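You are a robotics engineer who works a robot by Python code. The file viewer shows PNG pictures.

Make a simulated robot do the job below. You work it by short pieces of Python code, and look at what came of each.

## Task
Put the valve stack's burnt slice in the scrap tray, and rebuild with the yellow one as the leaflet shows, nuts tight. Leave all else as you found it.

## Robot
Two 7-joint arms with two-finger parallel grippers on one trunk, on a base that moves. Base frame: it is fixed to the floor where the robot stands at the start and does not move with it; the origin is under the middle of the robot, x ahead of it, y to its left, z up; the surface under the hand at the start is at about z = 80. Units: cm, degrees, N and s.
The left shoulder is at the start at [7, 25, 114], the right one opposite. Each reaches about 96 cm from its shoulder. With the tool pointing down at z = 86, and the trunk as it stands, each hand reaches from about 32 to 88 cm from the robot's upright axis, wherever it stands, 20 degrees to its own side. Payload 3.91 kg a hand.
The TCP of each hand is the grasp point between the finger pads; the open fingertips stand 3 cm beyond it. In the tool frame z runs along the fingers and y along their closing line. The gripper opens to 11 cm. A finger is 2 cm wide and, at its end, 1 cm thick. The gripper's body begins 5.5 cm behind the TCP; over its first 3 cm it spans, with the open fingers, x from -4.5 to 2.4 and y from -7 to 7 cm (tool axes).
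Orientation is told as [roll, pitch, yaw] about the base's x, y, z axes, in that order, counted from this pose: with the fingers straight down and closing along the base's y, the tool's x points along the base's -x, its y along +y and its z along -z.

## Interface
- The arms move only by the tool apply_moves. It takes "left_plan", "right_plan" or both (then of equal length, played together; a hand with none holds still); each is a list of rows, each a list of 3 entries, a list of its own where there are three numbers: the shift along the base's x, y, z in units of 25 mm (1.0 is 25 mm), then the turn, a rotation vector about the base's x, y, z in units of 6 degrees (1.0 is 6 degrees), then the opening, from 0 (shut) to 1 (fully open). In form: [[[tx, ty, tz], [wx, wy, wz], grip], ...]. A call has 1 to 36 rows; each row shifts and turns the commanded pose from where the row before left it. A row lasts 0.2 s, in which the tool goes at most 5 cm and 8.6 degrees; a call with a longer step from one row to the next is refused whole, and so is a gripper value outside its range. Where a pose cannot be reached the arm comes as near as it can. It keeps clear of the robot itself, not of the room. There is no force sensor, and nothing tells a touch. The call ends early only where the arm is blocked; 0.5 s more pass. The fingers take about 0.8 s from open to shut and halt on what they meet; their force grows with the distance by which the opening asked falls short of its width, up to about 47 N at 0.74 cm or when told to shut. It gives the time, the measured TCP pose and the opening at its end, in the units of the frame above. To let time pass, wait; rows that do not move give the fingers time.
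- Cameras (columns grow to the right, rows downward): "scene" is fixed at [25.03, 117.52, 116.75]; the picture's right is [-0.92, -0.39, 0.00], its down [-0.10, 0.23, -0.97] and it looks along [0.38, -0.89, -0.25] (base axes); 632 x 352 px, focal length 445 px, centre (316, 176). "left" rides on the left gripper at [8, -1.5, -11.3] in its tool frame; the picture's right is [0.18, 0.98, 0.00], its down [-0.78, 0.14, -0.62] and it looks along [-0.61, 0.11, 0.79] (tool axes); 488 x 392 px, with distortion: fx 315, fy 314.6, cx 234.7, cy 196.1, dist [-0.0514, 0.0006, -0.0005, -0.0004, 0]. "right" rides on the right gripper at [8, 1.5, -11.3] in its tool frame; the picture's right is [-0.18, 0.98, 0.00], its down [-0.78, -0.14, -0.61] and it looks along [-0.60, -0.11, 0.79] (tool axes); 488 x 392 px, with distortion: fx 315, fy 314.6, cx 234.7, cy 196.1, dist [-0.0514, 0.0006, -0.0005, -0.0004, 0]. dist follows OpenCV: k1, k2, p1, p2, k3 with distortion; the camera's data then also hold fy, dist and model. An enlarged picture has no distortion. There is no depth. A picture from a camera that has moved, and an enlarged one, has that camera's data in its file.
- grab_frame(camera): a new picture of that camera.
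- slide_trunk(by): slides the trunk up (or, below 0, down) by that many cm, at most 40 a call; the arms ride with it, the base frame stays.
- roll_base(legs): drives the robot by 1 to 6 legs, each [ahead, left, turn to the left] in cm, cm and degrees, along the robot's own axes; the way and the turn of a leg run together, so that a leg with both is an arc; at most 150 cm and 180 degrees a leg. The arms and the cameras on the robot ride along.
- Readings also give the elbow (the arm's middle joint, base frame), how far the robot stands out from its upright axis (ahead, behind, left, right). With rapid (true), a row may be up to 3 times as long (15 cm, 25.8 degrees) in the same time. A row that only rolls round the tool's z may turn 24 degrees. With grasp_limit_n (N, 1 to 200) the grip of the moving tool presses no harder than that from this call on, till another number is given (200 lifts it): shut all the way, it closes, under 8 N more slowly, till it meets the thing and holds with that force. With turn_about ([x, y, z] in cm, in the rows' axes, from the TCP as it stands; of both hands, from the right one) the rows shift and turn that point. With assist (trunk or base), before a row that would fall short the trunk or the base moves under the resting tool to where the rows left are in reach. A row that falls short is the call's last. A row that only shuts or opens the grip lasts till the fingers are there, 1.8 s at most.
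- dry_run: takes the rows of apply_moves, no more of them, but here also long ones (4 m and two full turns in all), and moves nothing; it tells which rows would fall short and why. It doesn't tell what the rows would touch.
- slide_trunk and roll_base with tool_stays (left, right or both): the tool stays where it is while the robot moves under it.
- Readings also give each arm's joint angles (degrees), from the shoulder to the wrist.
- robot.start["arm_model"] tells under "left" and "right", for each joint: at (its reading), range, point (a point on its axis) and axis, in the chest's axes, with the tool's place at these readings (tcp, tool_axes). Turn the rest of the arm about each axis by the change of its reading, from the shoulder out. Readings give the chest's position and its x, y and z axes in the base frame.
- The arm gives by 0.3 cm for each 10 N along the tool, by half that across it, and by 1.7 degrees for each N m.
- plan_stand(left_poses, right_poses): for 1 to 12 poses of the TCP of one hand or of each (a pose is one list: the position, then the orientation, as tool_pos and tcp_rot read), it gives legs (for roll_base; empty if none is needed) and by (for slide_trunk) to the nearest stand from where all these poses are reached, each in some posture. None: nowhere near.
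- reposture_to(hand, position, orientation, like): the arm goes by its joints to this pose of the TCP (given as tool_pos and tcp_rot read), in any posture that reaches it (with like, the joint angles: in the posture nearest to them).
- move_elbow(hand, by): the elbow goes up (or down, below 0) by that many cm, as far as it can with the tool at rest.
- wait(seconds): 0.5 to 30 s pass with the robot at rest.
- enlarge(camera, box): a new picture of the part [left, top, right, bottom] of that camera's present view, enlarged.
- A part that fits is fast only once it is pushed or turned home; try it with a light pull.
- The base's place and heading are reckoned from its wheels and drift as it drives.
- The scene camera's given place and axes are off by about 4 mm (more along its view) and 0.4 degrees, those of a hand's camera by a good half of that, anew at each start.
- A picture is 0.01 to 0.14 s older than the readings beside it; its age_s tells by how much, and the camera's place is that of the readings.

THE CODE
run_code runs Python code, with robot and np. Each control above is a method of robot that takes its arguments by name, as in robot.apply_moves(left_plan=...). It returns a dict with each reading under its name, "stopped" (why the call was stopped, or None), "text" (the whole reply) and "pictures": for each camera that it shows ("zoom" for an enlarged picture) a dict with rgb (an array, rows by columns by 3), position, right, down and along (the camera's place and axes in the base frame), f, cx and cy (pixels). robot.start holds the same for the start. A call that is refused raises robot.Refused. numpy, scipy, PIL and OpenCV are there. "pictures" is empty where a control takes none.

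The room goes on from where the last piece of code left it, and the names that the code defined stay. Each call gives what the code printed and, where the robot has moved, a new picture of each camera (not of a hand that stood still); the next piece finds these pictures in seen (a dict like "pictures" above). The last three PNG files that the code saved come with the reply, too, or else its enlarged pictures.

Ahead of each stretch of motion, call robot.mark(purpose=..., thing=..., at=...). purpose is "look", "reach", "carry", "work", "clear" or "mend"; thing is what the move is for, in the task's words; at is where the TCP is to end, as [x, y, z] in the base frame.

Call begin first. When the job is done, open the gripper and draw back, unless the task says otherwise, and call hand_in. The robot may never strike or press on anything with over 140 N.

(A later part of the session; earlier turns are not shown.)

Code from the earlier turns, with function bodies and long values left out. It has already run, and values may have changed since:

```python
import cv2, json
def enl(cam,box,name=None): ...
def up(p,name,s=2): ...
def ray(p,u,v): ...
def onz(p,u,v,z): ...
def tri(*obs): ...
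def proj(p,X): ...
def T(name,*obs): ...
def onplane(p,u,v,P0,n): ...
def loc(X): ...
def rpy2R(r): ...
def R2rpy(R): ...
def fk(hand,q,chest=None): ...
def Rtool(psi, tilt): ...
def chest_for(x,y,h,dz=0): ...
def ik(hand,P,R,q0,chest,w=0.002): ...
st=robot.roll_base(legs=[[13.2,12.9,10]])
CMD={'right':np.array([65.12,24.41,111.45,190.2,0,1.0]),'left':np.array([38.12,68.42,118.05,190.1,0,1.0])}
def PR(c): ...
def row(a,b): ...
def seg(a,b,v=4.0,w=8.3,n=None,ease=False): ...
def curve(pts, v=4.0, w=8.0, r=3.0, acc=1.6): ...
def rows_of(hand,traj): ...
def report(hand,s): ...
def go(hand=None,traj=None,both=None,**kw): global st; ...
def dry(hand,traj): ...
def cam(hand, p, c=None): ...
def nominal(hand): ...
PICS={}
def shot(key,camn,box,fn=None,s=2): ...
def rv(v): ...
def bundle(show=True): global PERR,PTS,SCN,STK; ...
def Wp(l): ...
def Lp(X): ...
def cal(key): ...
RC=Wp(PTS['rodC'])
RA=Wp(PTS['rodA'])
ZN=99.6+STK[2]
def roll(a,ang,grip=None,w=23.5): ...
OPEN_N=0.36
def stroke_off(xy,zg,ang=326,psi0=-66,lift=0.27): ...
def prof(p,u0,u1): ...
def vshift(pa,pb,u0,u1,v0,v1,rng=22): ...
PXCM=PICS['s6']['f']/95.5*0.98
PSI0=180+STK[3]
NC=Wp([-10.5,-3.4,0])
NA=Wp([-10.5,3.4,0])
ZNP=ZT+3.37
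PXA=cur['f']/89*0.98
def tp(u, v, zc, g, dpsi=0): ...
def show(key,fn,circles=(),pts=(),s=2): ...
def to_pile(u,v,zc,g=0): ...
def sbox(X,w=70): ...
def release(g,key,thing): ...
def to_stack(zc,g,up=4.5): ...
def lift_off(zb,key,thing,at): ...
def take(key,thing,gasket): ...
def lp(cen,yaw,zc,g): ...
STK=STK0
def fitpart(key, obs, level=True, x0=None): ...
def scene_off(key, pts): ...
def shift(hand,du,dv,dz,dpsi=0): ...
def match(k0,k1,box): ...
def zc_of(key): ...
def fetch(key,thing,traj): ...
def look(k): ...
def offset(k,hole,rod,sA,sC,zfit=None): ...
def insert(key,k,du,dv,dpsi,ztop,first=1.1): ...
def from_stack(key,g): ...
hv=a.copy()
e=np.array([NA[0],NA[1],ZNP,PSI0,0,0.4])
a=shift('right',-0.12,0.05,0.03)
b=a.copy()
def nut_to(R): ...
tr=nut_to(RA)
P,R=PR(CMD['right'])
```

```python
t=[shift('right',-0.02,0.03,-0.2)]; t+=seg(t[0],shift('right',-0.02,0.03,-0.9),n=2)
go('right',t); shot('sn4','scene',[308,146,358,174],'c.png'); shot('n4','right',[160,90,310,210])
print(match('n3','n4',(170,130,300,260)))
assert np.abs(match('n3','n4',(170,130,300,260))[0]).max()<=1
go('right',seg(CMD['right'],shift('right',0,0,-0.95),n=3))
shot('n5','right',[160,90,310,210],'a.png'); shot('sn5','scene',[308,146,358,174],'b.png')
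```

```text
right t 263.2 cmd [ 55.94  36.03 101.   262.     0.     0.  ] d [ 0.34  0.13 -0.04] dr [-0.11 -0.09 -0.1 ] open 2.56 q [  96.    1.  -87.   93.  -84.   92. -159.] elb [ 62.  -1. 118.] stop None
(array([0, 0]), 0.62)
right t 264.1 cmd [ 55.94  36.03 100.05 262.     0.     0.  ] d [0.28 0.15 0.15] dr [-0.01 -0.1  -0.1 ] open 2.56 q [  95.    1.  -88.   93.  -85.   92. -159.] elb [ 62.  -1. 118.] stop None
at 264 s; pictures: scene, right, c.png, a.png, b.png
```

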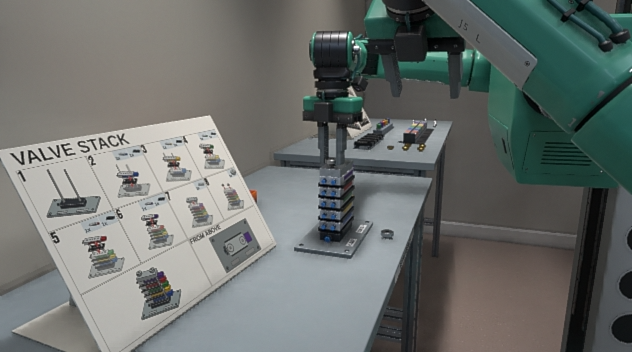

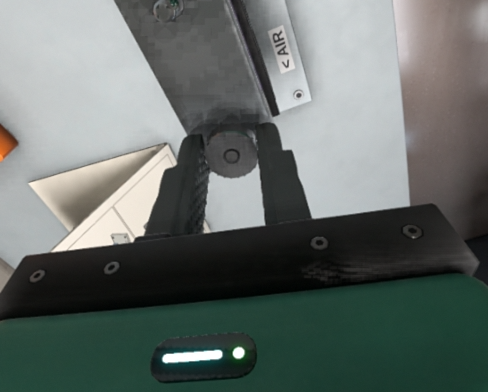

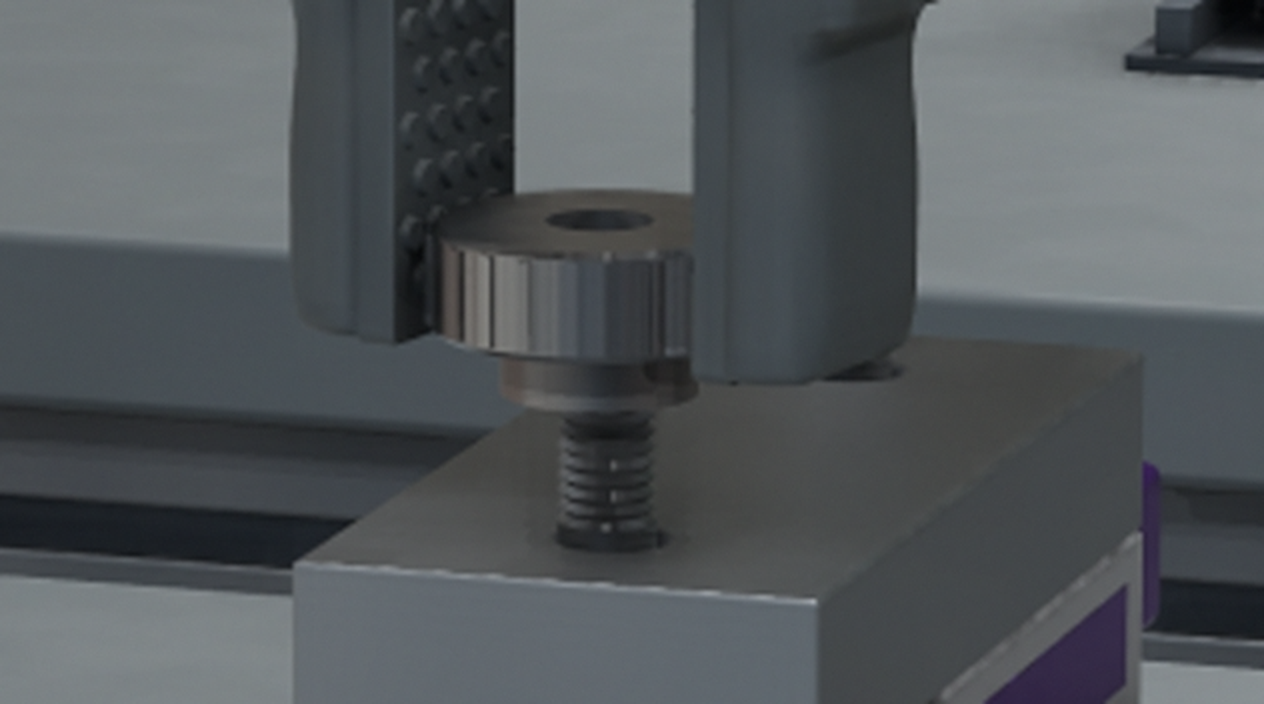

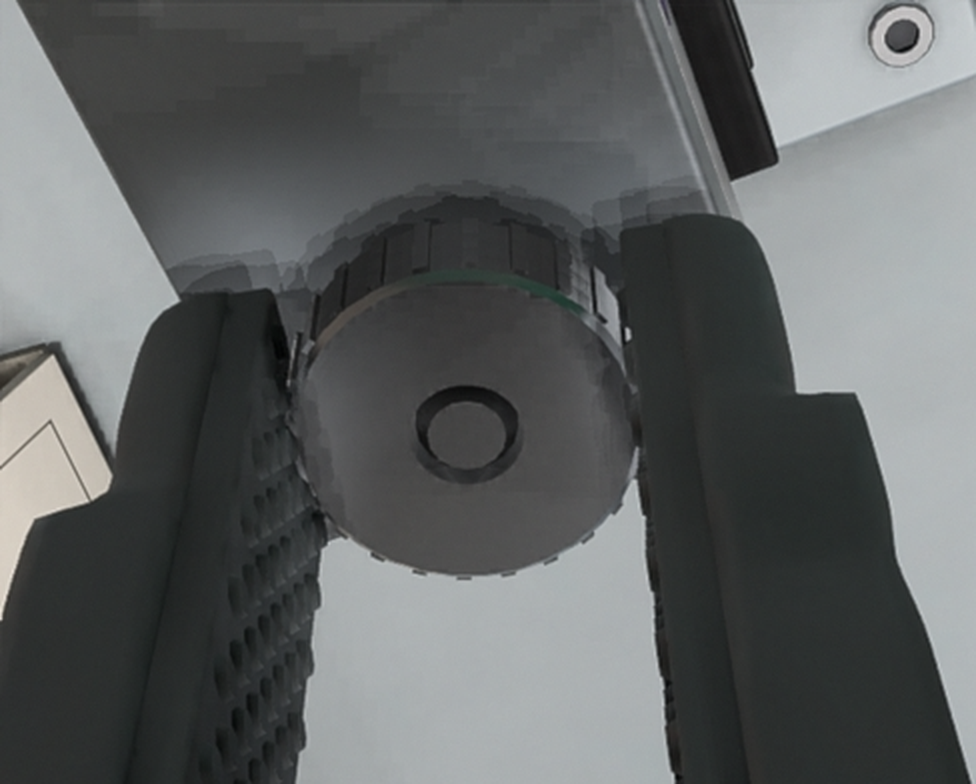

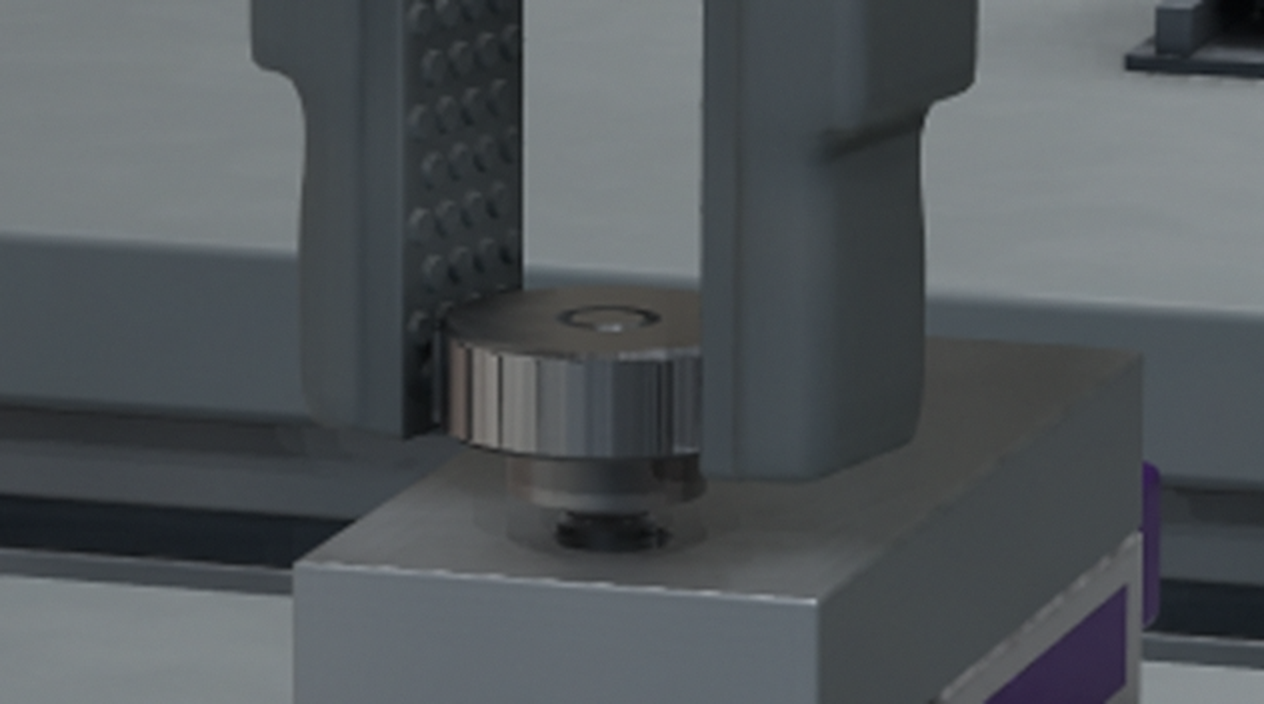

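```python
robot.mark(purpose="work",thing="air-side nut",at=[RA[0],RA[1],ZN])
b=CMD['right'].copy();b[2]-=0.08;b[3]-=8
go('right',[b]+roll(b,-64-b[3]))
shot('sn6','scene',[308,146,358,174],'b.png'); shot('n6','right',[160,90,310,210],'a.png')
```

```text
right t 267.7 cmd [ 55.94  36.03  99.97 -64.     0.     0.  ] d [0.27 0.23 0.17] dr [-0.   -0.22  0.  ] open 2.56 q [ 113.   -1. -106.   93.  -67.   73.  162.] elb [ 59.   0. 129.] stop None
at 268 s; pictures: scene, right, b.png, a.png
```

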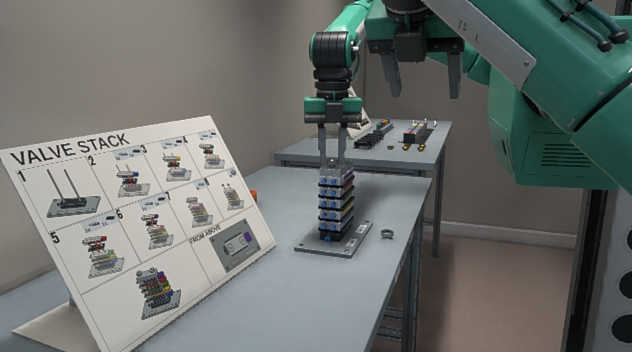

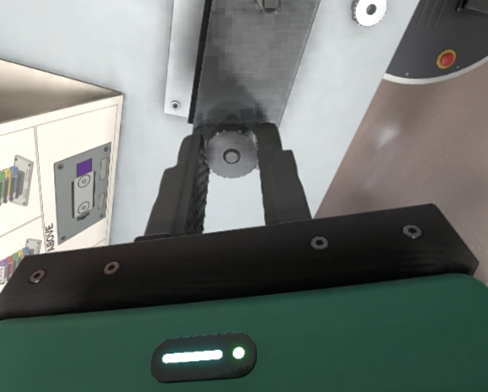

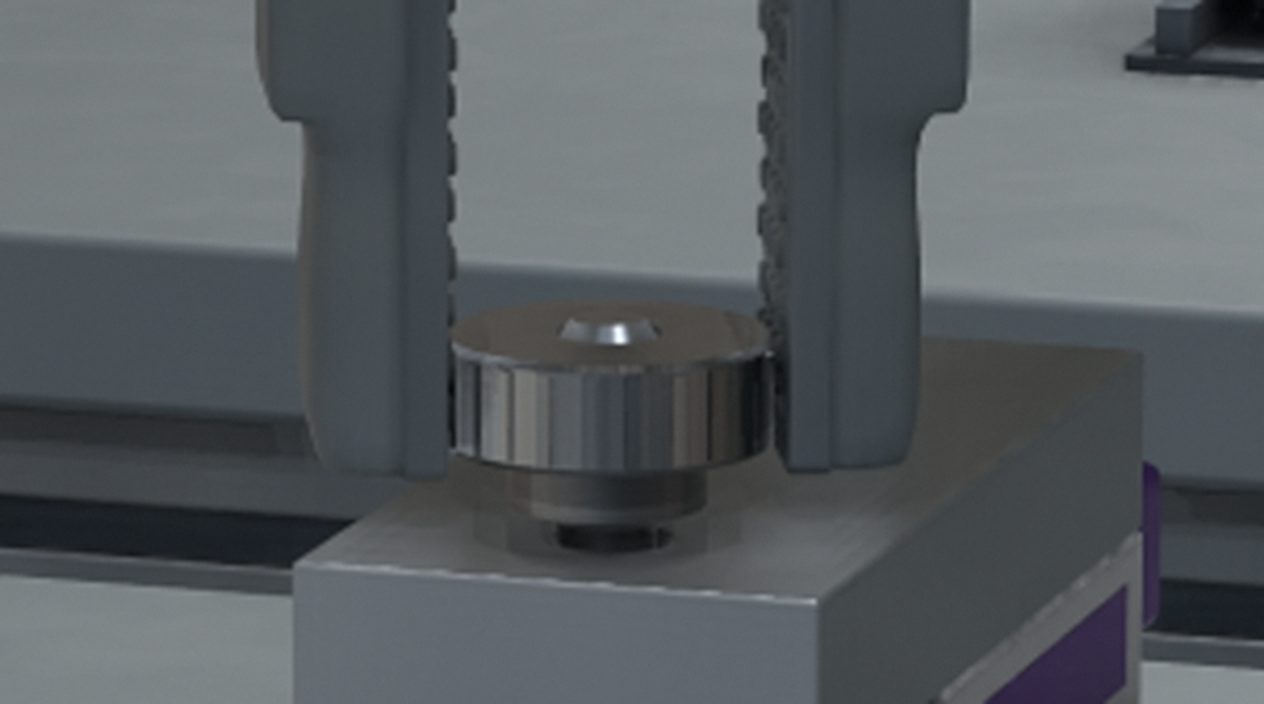

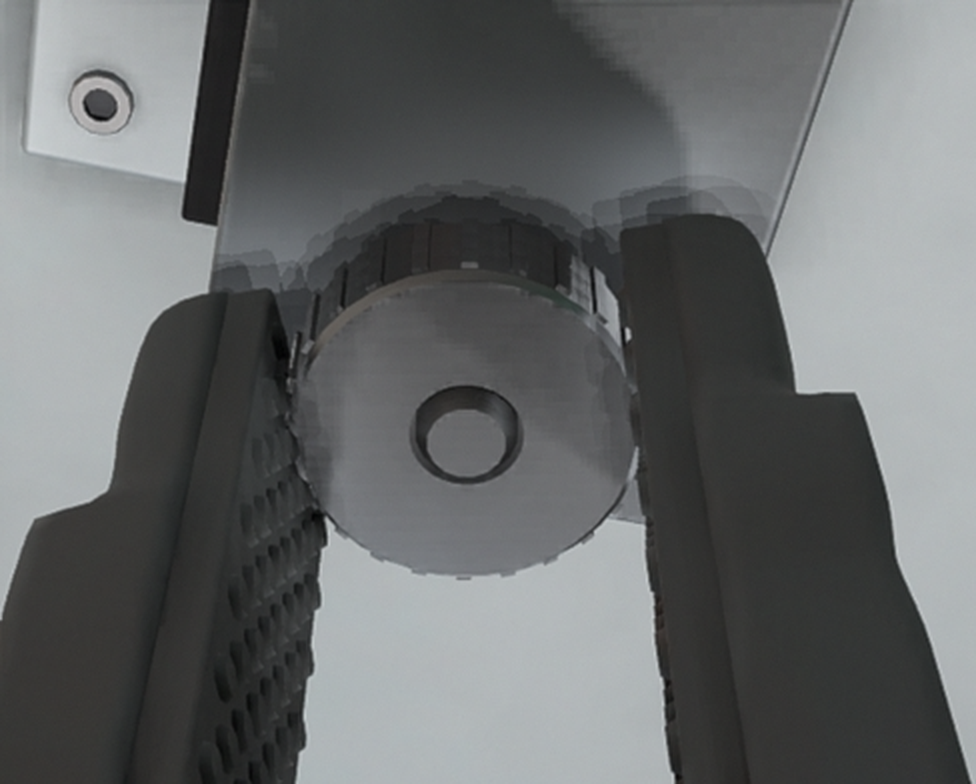

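```python
def stroke_on(xy,zg,ang=326,psi0=262,press=0.1,split=False):
    a=CMD['right'].copy(); a[5]=OPEN_N; tr=[a]
    tr+=roll(a,psi0-a[3]-7)
    b=np.array([xy[0],xy[1],zg,psi0,0,OPEN_N]); tr.append(b)
    b=b.copy();b[5]=0;tr.append(b)
    if split: return tr
    b=b.copy();b[2]-=press;b[3]-=8;tr.append(b)
    return tr+roll(b,-(ang-8))
def nutv(p,u0,u1,vguess):
    # row (in the doubled picture) of the knurled rim's lower edge: strongest bright-to-dark step near the guess
    g=prof(p,u0,u1);i0=int(vguess/2)-9;w=-g[i0:i0+19];i=int(np.argmax(w));i=min(max(i,1),17)
    return 2*(i0+i+0.5+0.5*(w[i-1]-w[i+1])/(w[i-1]-2*w[i]+w[i+1]))
vv=nutv(PICS['sn6'],280,300,471);print(vv,nutv(PICS['s12'],280,300,508),nutv(PICS['sn5'],280,300,458))
for i in range(3):
    rise=(518-vv)/(2*PXA)
    go('right',stroke_on(RA,ZN+rise))
    p=shot('sn%d'%(7+i),'scene',[308,146,358,174],'abc'[i]+'.png')
    v2=nutv(p,280,300,vv+12);print('edge',v2,'down',(v2-vv)/2/PXA); ok=0.08<(v2-vv)/2/PXA<0.14; vv=v2
    if not ok: break
```

```text
469.7941752294286 507.8243851659873 456.3315647979075
right t 275.8 cmd [ 55.96  36.    99.98 -64.     0.     0.  ] d [0.28 0.18 0.01] dr [ 0.22 -0.   -0.  ] open 2.56 q [ 113.   -1. -106.   93.  -67.   73.  162.] elb [ 59.   0. 129.] stop None
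edge 484.5206137144155 down 0.11949189146970657
right t 284.0 cmd [ 55.96  36.    99.86 -64.     0.     0.  ] d [ 0.4   0.13 -0.14] dr [0.18 0.09 0.  ] open 2.56 q [ 112.   -1. -105.   93.  -68.   74.  163.] elb [ 60.  -0. 129.] stop None
edge 498.43880099359694 down 0.11293365503916543
right t 292.1 cmd [ 55.96  36.    99.75 -64.     0.     0.  ] d [0.31 0.05 0.1 ] dr [ 0.22 -0.    0.3 ] open 2.56 q [ 111.   -1. -105.   94.  -69.   74.  163.] elb [ 59.  -0. 128.] stop None
edge 511.78436953770347 down 0.10828736559077998
at 292 s; pictures: scene, right, a.png, b.png, c.png
```

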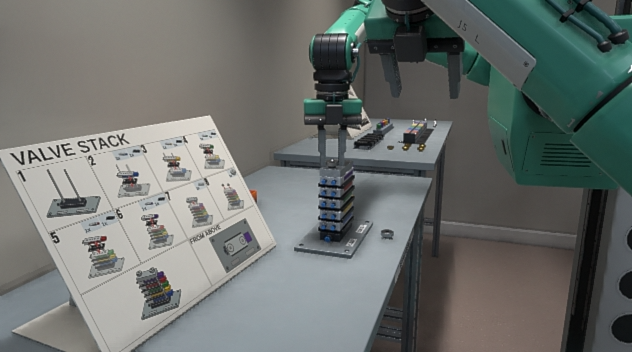

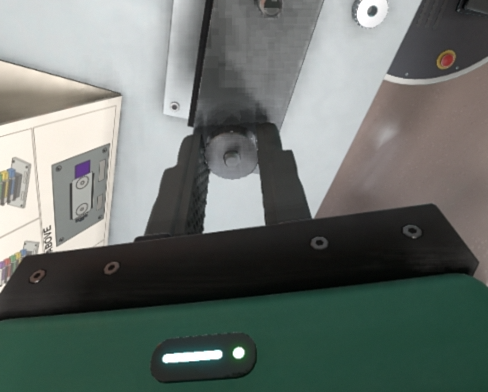

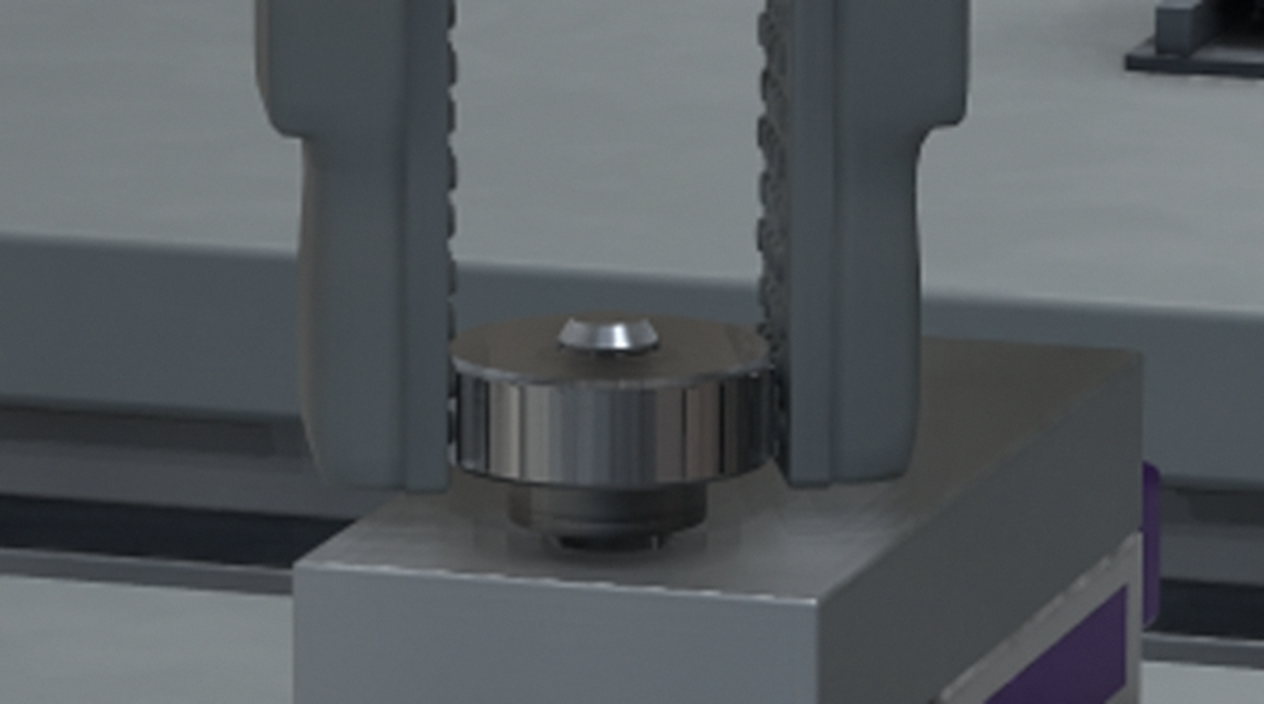

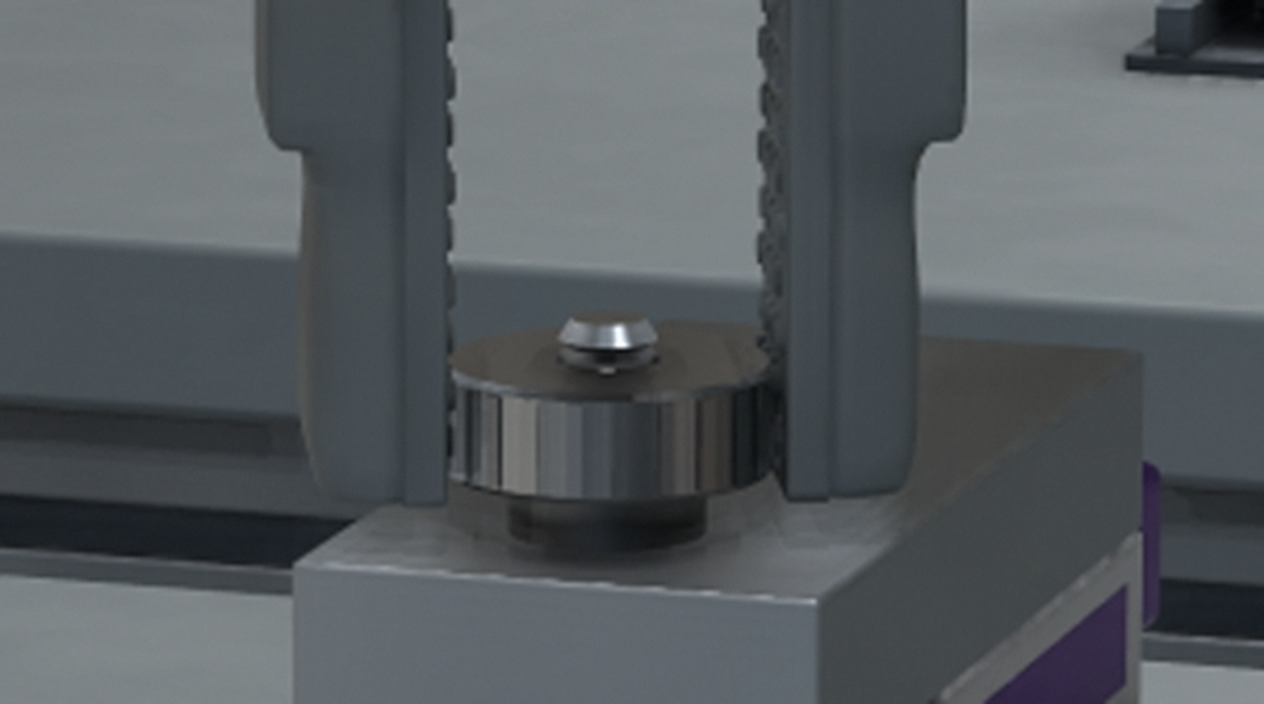

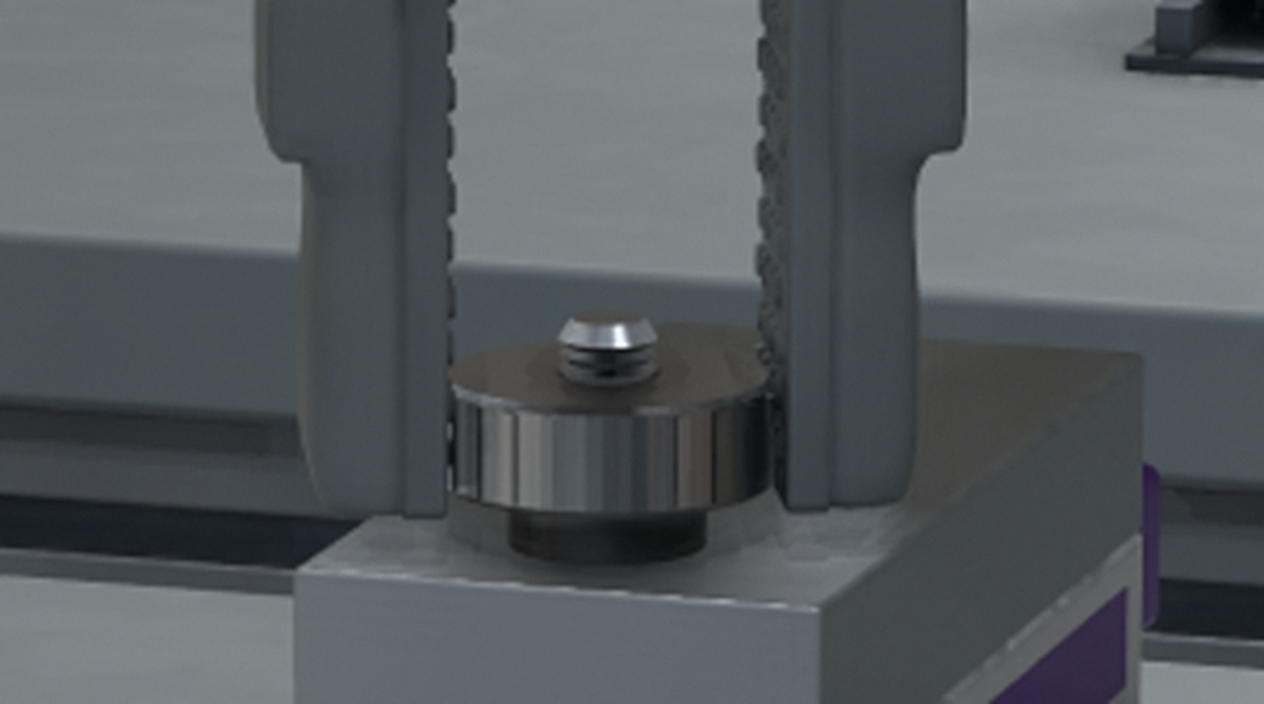

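```python
a=CMD['right'].copy();a[5]=0.4
e=np.array([NC[0],NC[1],ZNP+0.03,PSI0,0,0.4]); e[:3]+=rv([0,0,STK[3]])@[-0.1,0.02,0]
robot.mark(purpose="reach",thing="coil-side nut",at=list(e[:3]))
tr=[a]+curve([a,np.r_[a[:2],103.5,-20,0,0.4],[NC[0],NC[1],103.5,125,0,0.4],[e[0],e[1],91,PSI0,0,0.4],e+[0,0,1.2,0,0,0]],v=3.5,r=[1.5,3,2],w=8.45,acc=2.2)
tr+=seg(tr[-1],e,n=2)
dry('right',tr); go('right',tr)
shot('m1','right',[160,90,310,210],'a.png')
```

```text
36 every row is in reach
right t 299.9 cmd [ 45.83  28.54  83.49 183.68   0.     0.4 ] d [ 0.26 -0.08 -0.13] dr [-0.21  0.09 -0.08] open 4.34 q [  84.    6. -103.  114. -102.   80.  -63.] elb [ 63.  -4. 110.] stop None
at 300 s; pictures: scene, right, a.png
```

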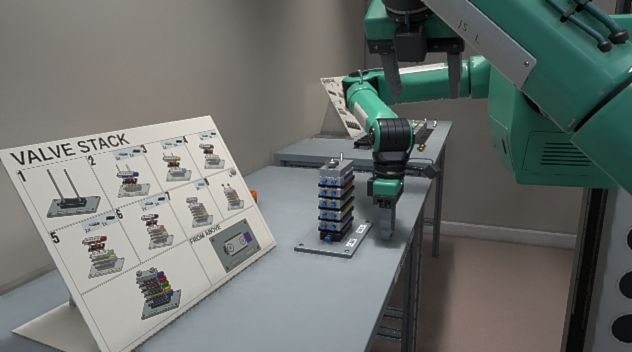

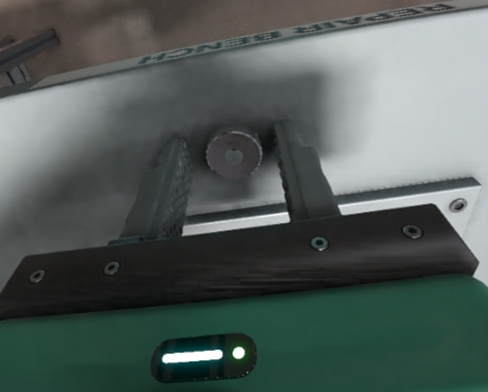

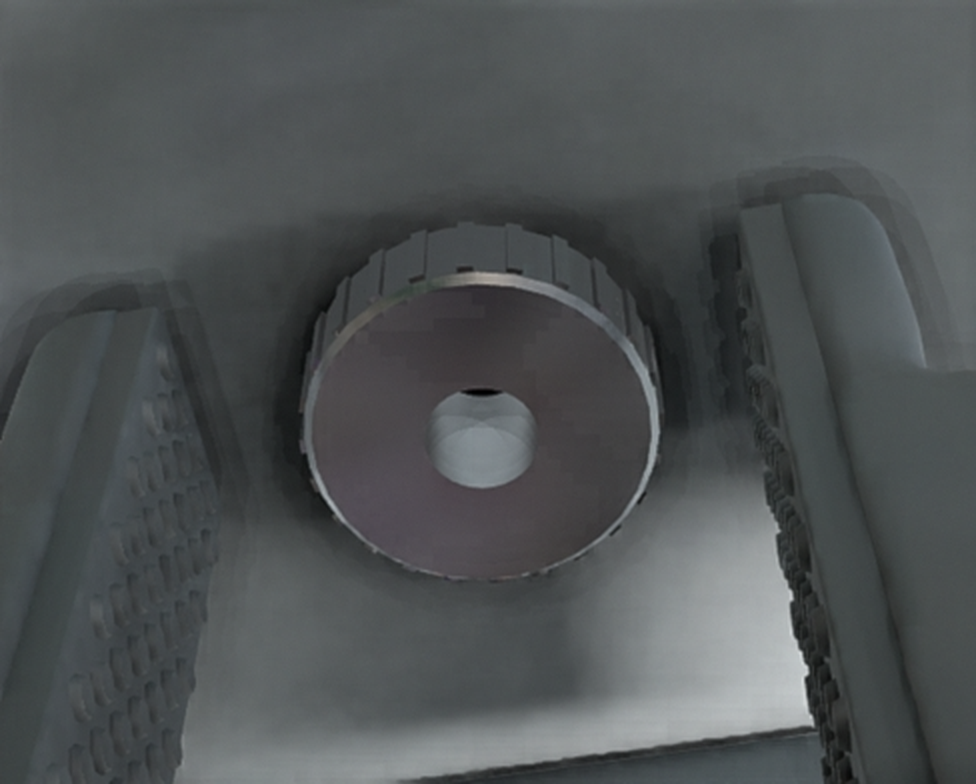

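```python
a=shift('right',0.03,0.11,0.0); b=a.copy(); b[5]=0
robot.mark(purpose="carry",thing="coil-side nut",at=[RC[0],RC[1],ZN+0.5])
go('right',[a,b]); assert 2.45<st['right_opening']<2.85
tr=nut_to(RC); go('right',tr)
shot('m3','right',[160,90,310,210],'c.png'); shot('sm3','scene',[318,137,368,165],'b.png')
shot('m3z','right',[200,100,275,160])
show('m3z','a.png',[([RC[0],RC[1],96.42],0.4,(255,0,0)),([RC[0],RC[1],96.62],0.38,(0,255,0))])
```

```text
right t 300.8 cmd [ 45.85  28.65  83.49 183.68   0.     0.  ] d [ 0.33  0.09 -0.07] dr [-0.31  0.08 -0.08] open 2.63 q [  84.    5. -103.  114. -101.   80.  -63.] elb [ 63.  -4. 109.] stop None
right t 304.4 cmd [ 56.41  29.19 101.9  262.     0.     0.  ] d [0.34 0.1  0.03] dr [-0.28  0.14 -0.  ] open 2.63 q [  94.   10.  -84.  103.  -85.   96. -159.] elb [ 63.  -7. 117.] stop None
at 304 s; pictures: scene, right, c.png, b.png, a.png
```

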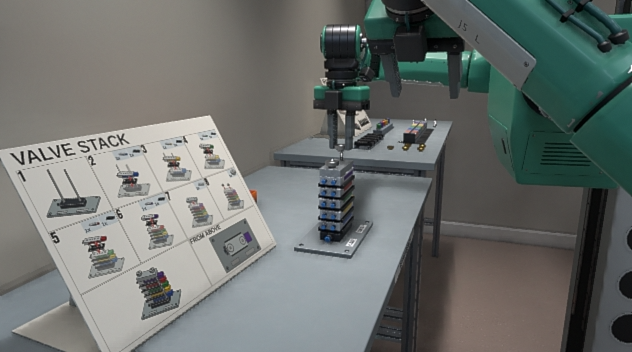

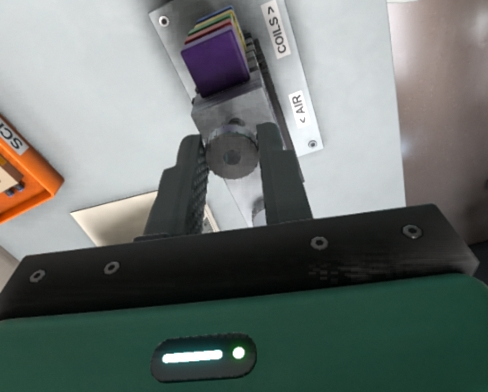

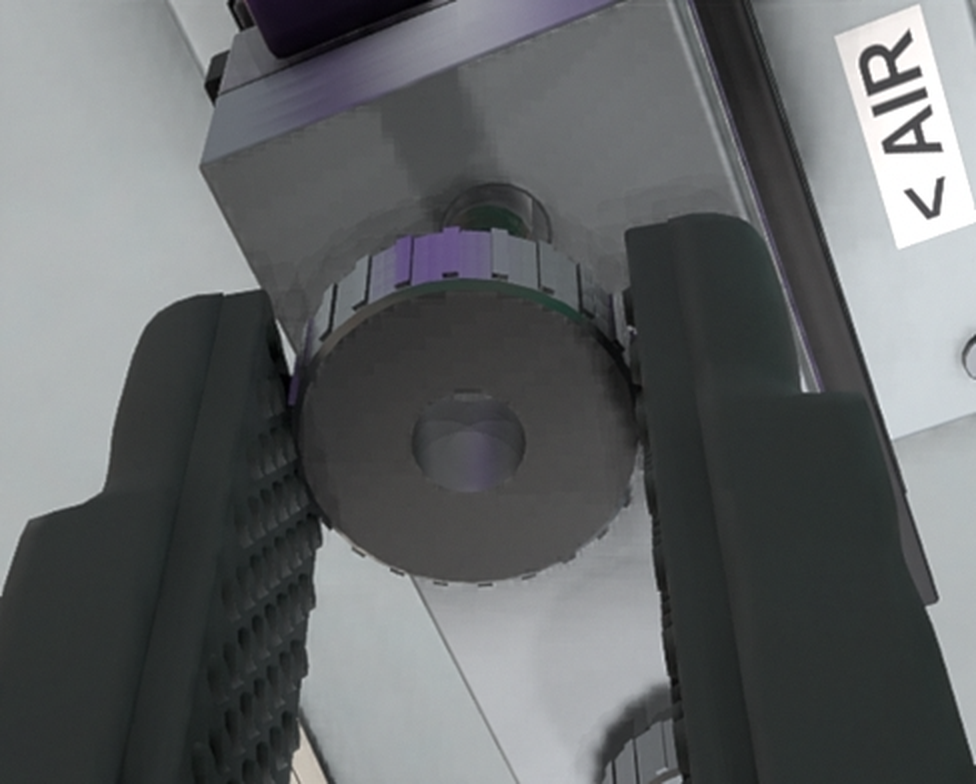

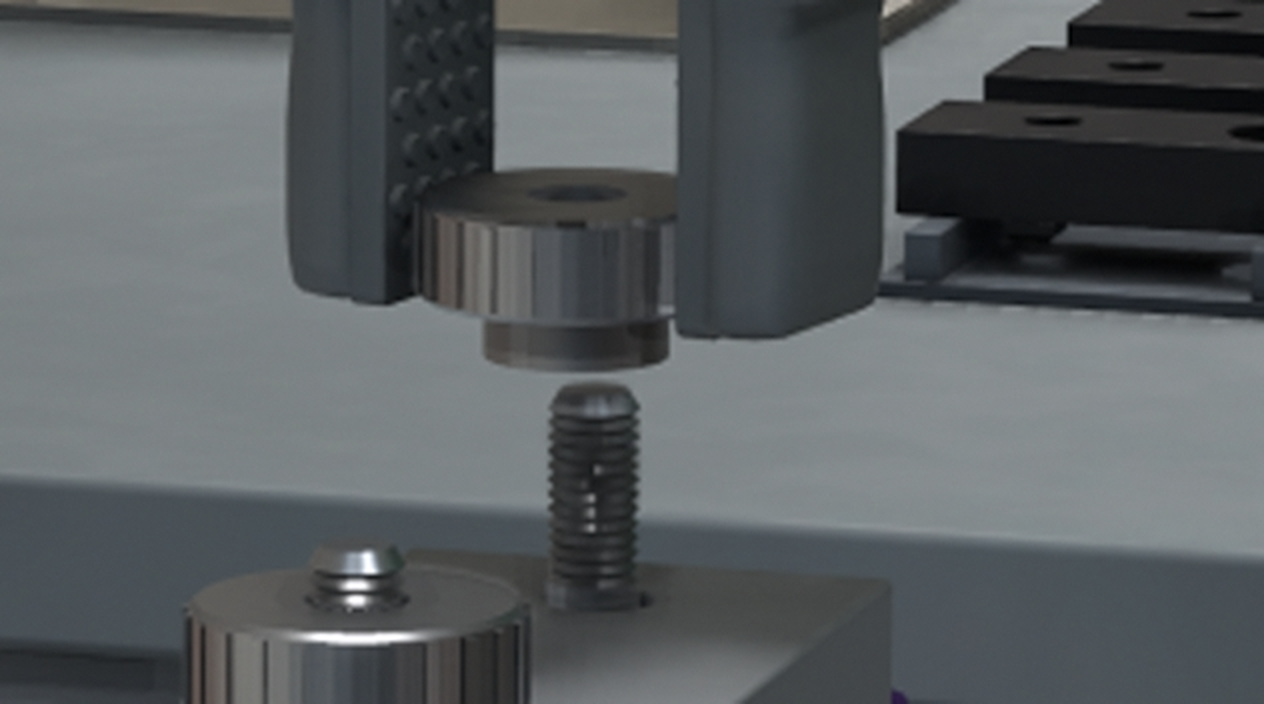

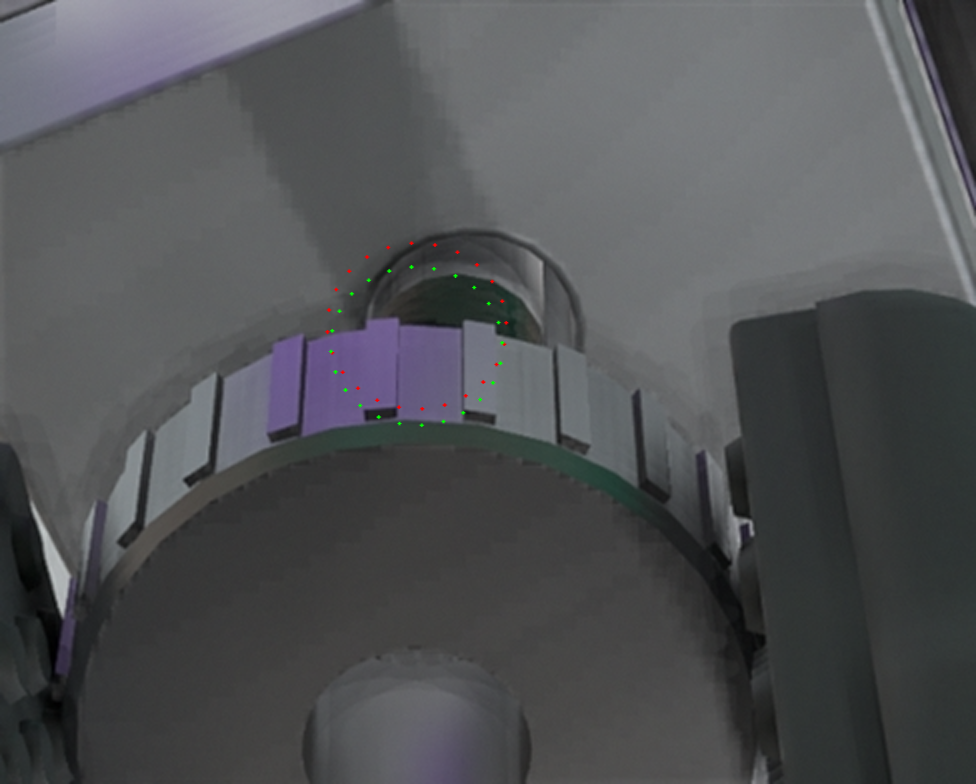

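```python
print(scene_off('sm3',[(-3.4,577,193)]))
go('right',[shift('right',-0.14,-0.03,-0.15)]); shot('sm4','scene',[318,137,368,165],'c.png')
g=PICS['sm4']['rgb'].astype(float).mean(2)
r=cv2.matchTemplate(PICS['sm4']['rgb'],PICS['sm3']['rgb'][85:185,215:335],cv2.TM_CCOEFF_NORMED);_,m,_,l=cv2.minMaxLoc(r);du=(l[0]-215)*2;print('nut moved',du,(l[1]-85)*2,m)
assert abs(577+du-594)<9
go('right',seg(CMD['right'],shift('right',0,0,-0.75),n=2)); shot('m4','right',[160,90,310,210])
assert np.abs(match('m3','m4',(170,135,300,260))[0]).max()<=1
go('right',seg(CMD['right'],shift('right',0,0,-0.98),n=3))
shot('m5','right',[160,90,310,210],'a.png'); shot('sm5','scene',[318,143,368,171],'b.png')
```

```text
([(-3.4, np.float64(0.158), np.float64(99.95))], array([0.96, 0.28, 0.  ]))
right t 305.0 cmd [ 56.27  29.15 101.75 262.     0.     0.  ] d [0.4  0.16 0.02] dr [-0.28  0.14 -0.  ] open 2.63 q [  94.   10.  -84.  103.  -85.   96. -158.] elb [ 63.  -7. 117.] stop None
nut moved 18 18 0.95604407787323
right t 305.8 cmd [ 56.27  29.15 101.   262.     0.     0.  ] d [ 0.36 -0.05 -0.08] dr [-0.17  0.23 -0.  ] open 2.63 q [  93.   10.  -84.  104.  -86.   95. -158.] elb [ 63.  -7. 117.] stop None
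Traceback (most recent call last):
  File "code83", line 8, in <module>
    assert np.abs(match('m3','m4',(170,135,300,260))[0]).max()<=1
           ^^^^^^^^^^^^^^^^^^^^^^^^^^^^^^^^^^^^^^^^^^^^^^^^^^^^^^
AssertionError
at 306 s; pictures: scene, right, c.png
```

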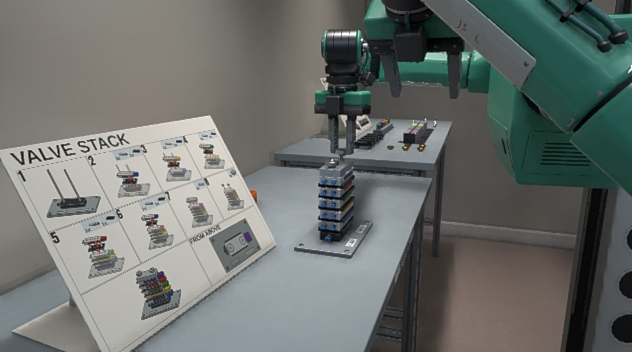

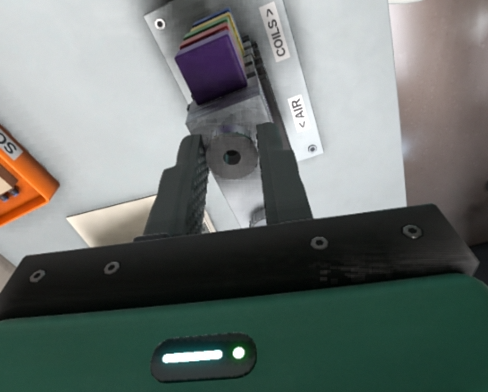

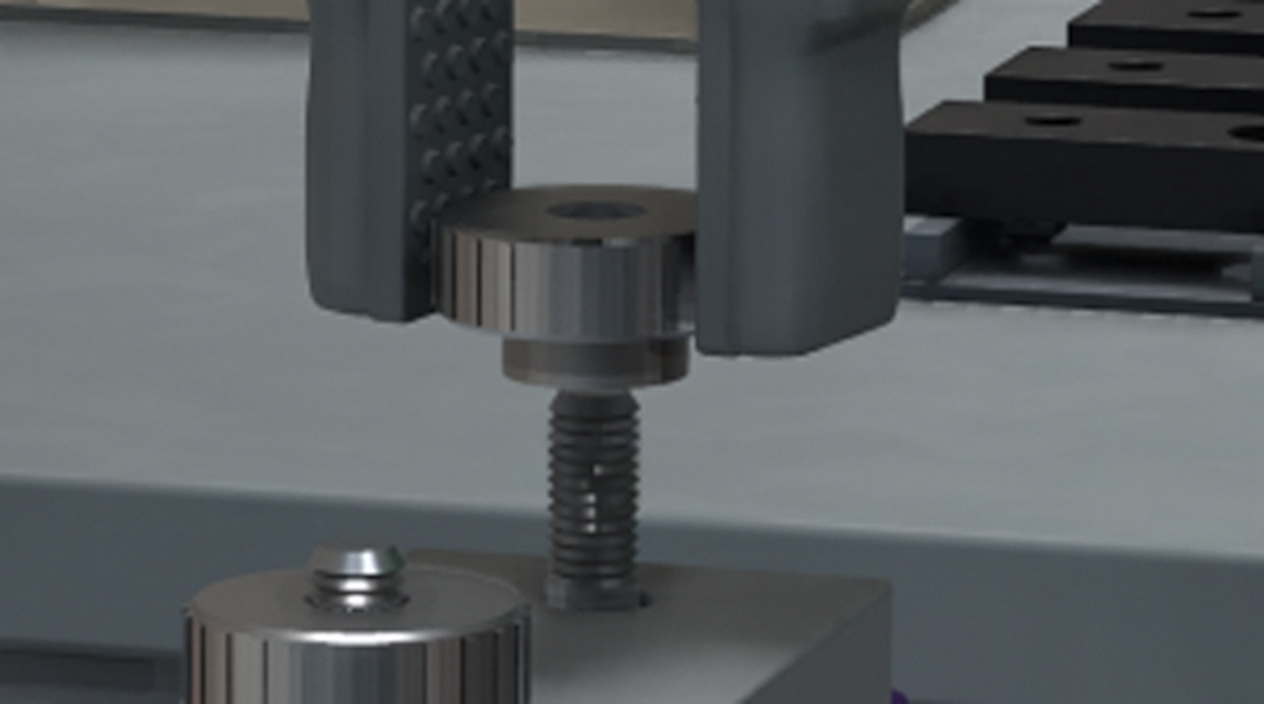

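```python
print(match('m3','m4',(170,135,300,260))); up(PICS['m4'],'a.png'); shot('sm4b','scene',[318,143,368,171],'b.png')
```

```text
(array([-102,    6]), 0.55)
at 306 s; pictures: a.png, b.png
```

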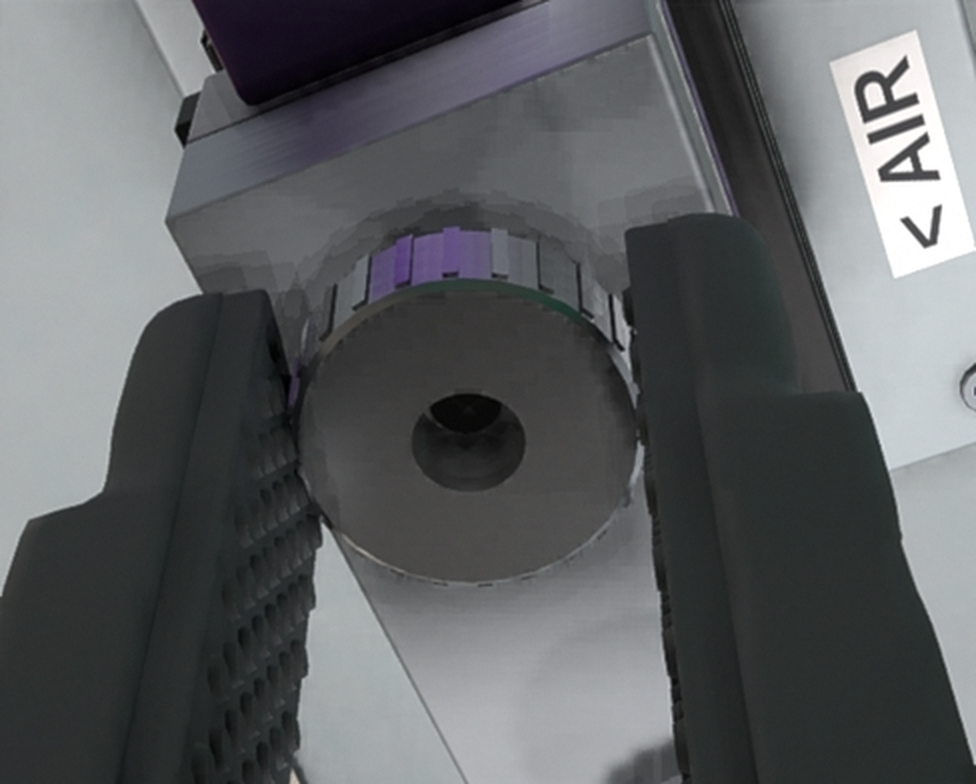

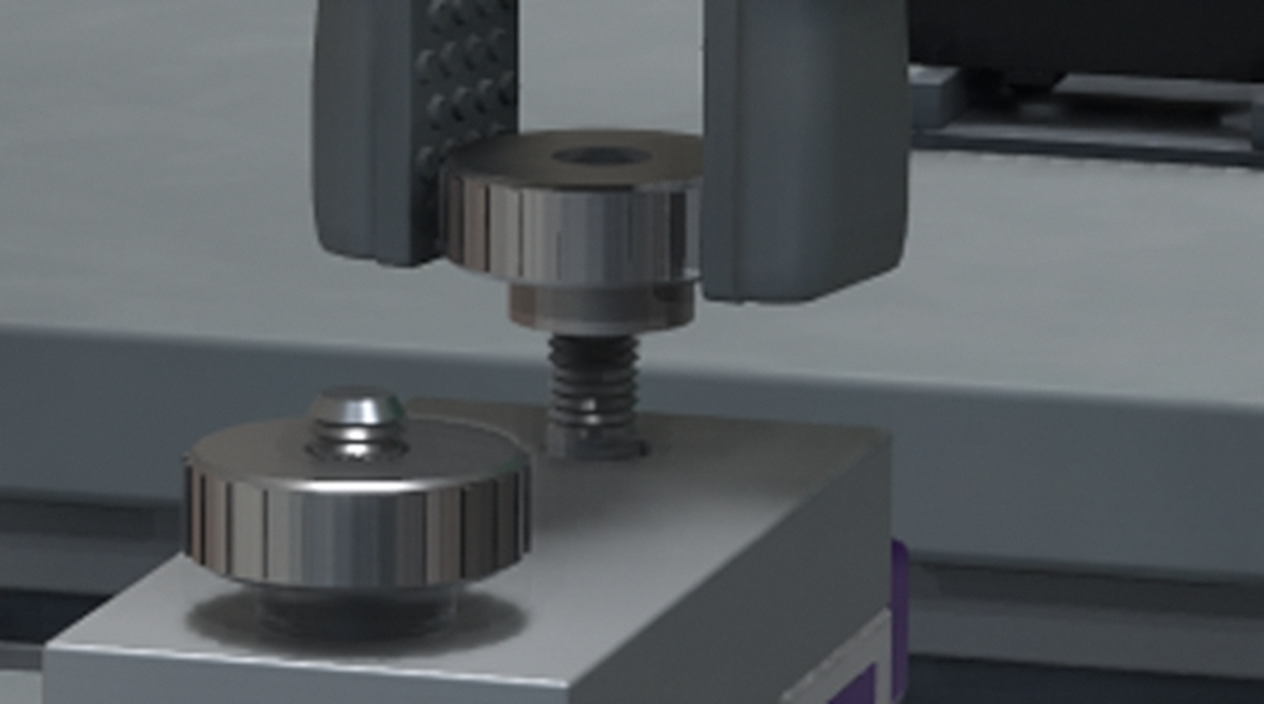

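```python
go('right',seg(CMD['right'],shift('right',0.05,0,-0.88),n=3))
p=shot('sm5','scene',[318,143,368,171],'a.png'); v0=nutv(p,275,295,367); print(v0,nutv(PICS['s5'],275,295,399))
assert 360<v0<375
robot.mark(purpose="work",thing="coil-side nut",at=[RC[0],RC[1],ZN])
b=CMD['right'].copy();b[2]-=0.1;b[3]-=8
go('right',[b]+roll(b,-64-b[3]))
p=shot('sm6','scene',[318,143,368,171],'b.png'); vv=nutv(p,275,295,v0+13); print(vv,(vv-v0)/2/PXCM)
```

```text
right t 306.6 cmd [ 56.32  29.15 100.12 262.     0.     0.  ] d [0.36 0.15 0.07] dr [-0.28  0.14 -0.  ] open 2.63 q [  93.   10.  -85.  104.  -86.   95. -158.] elb [ 63.  -7. 116.] stop None
367.8229830945187 398.71809982526133
right t 310.2 cmd [ 56.32  29.15 100.02 -64.     0.     0.  ] d [0.23 0.08 0.08] dr [ 0.09 -0.18  0.1 ] open 2.62 q [104.  10. -97. 104. -77.  83. 166.] elb [ 62.  -7. 124.] stop None
380.10566628697984 0.10694175902890736
at 310 s; pictures: scene, right, a.png, b.png
```

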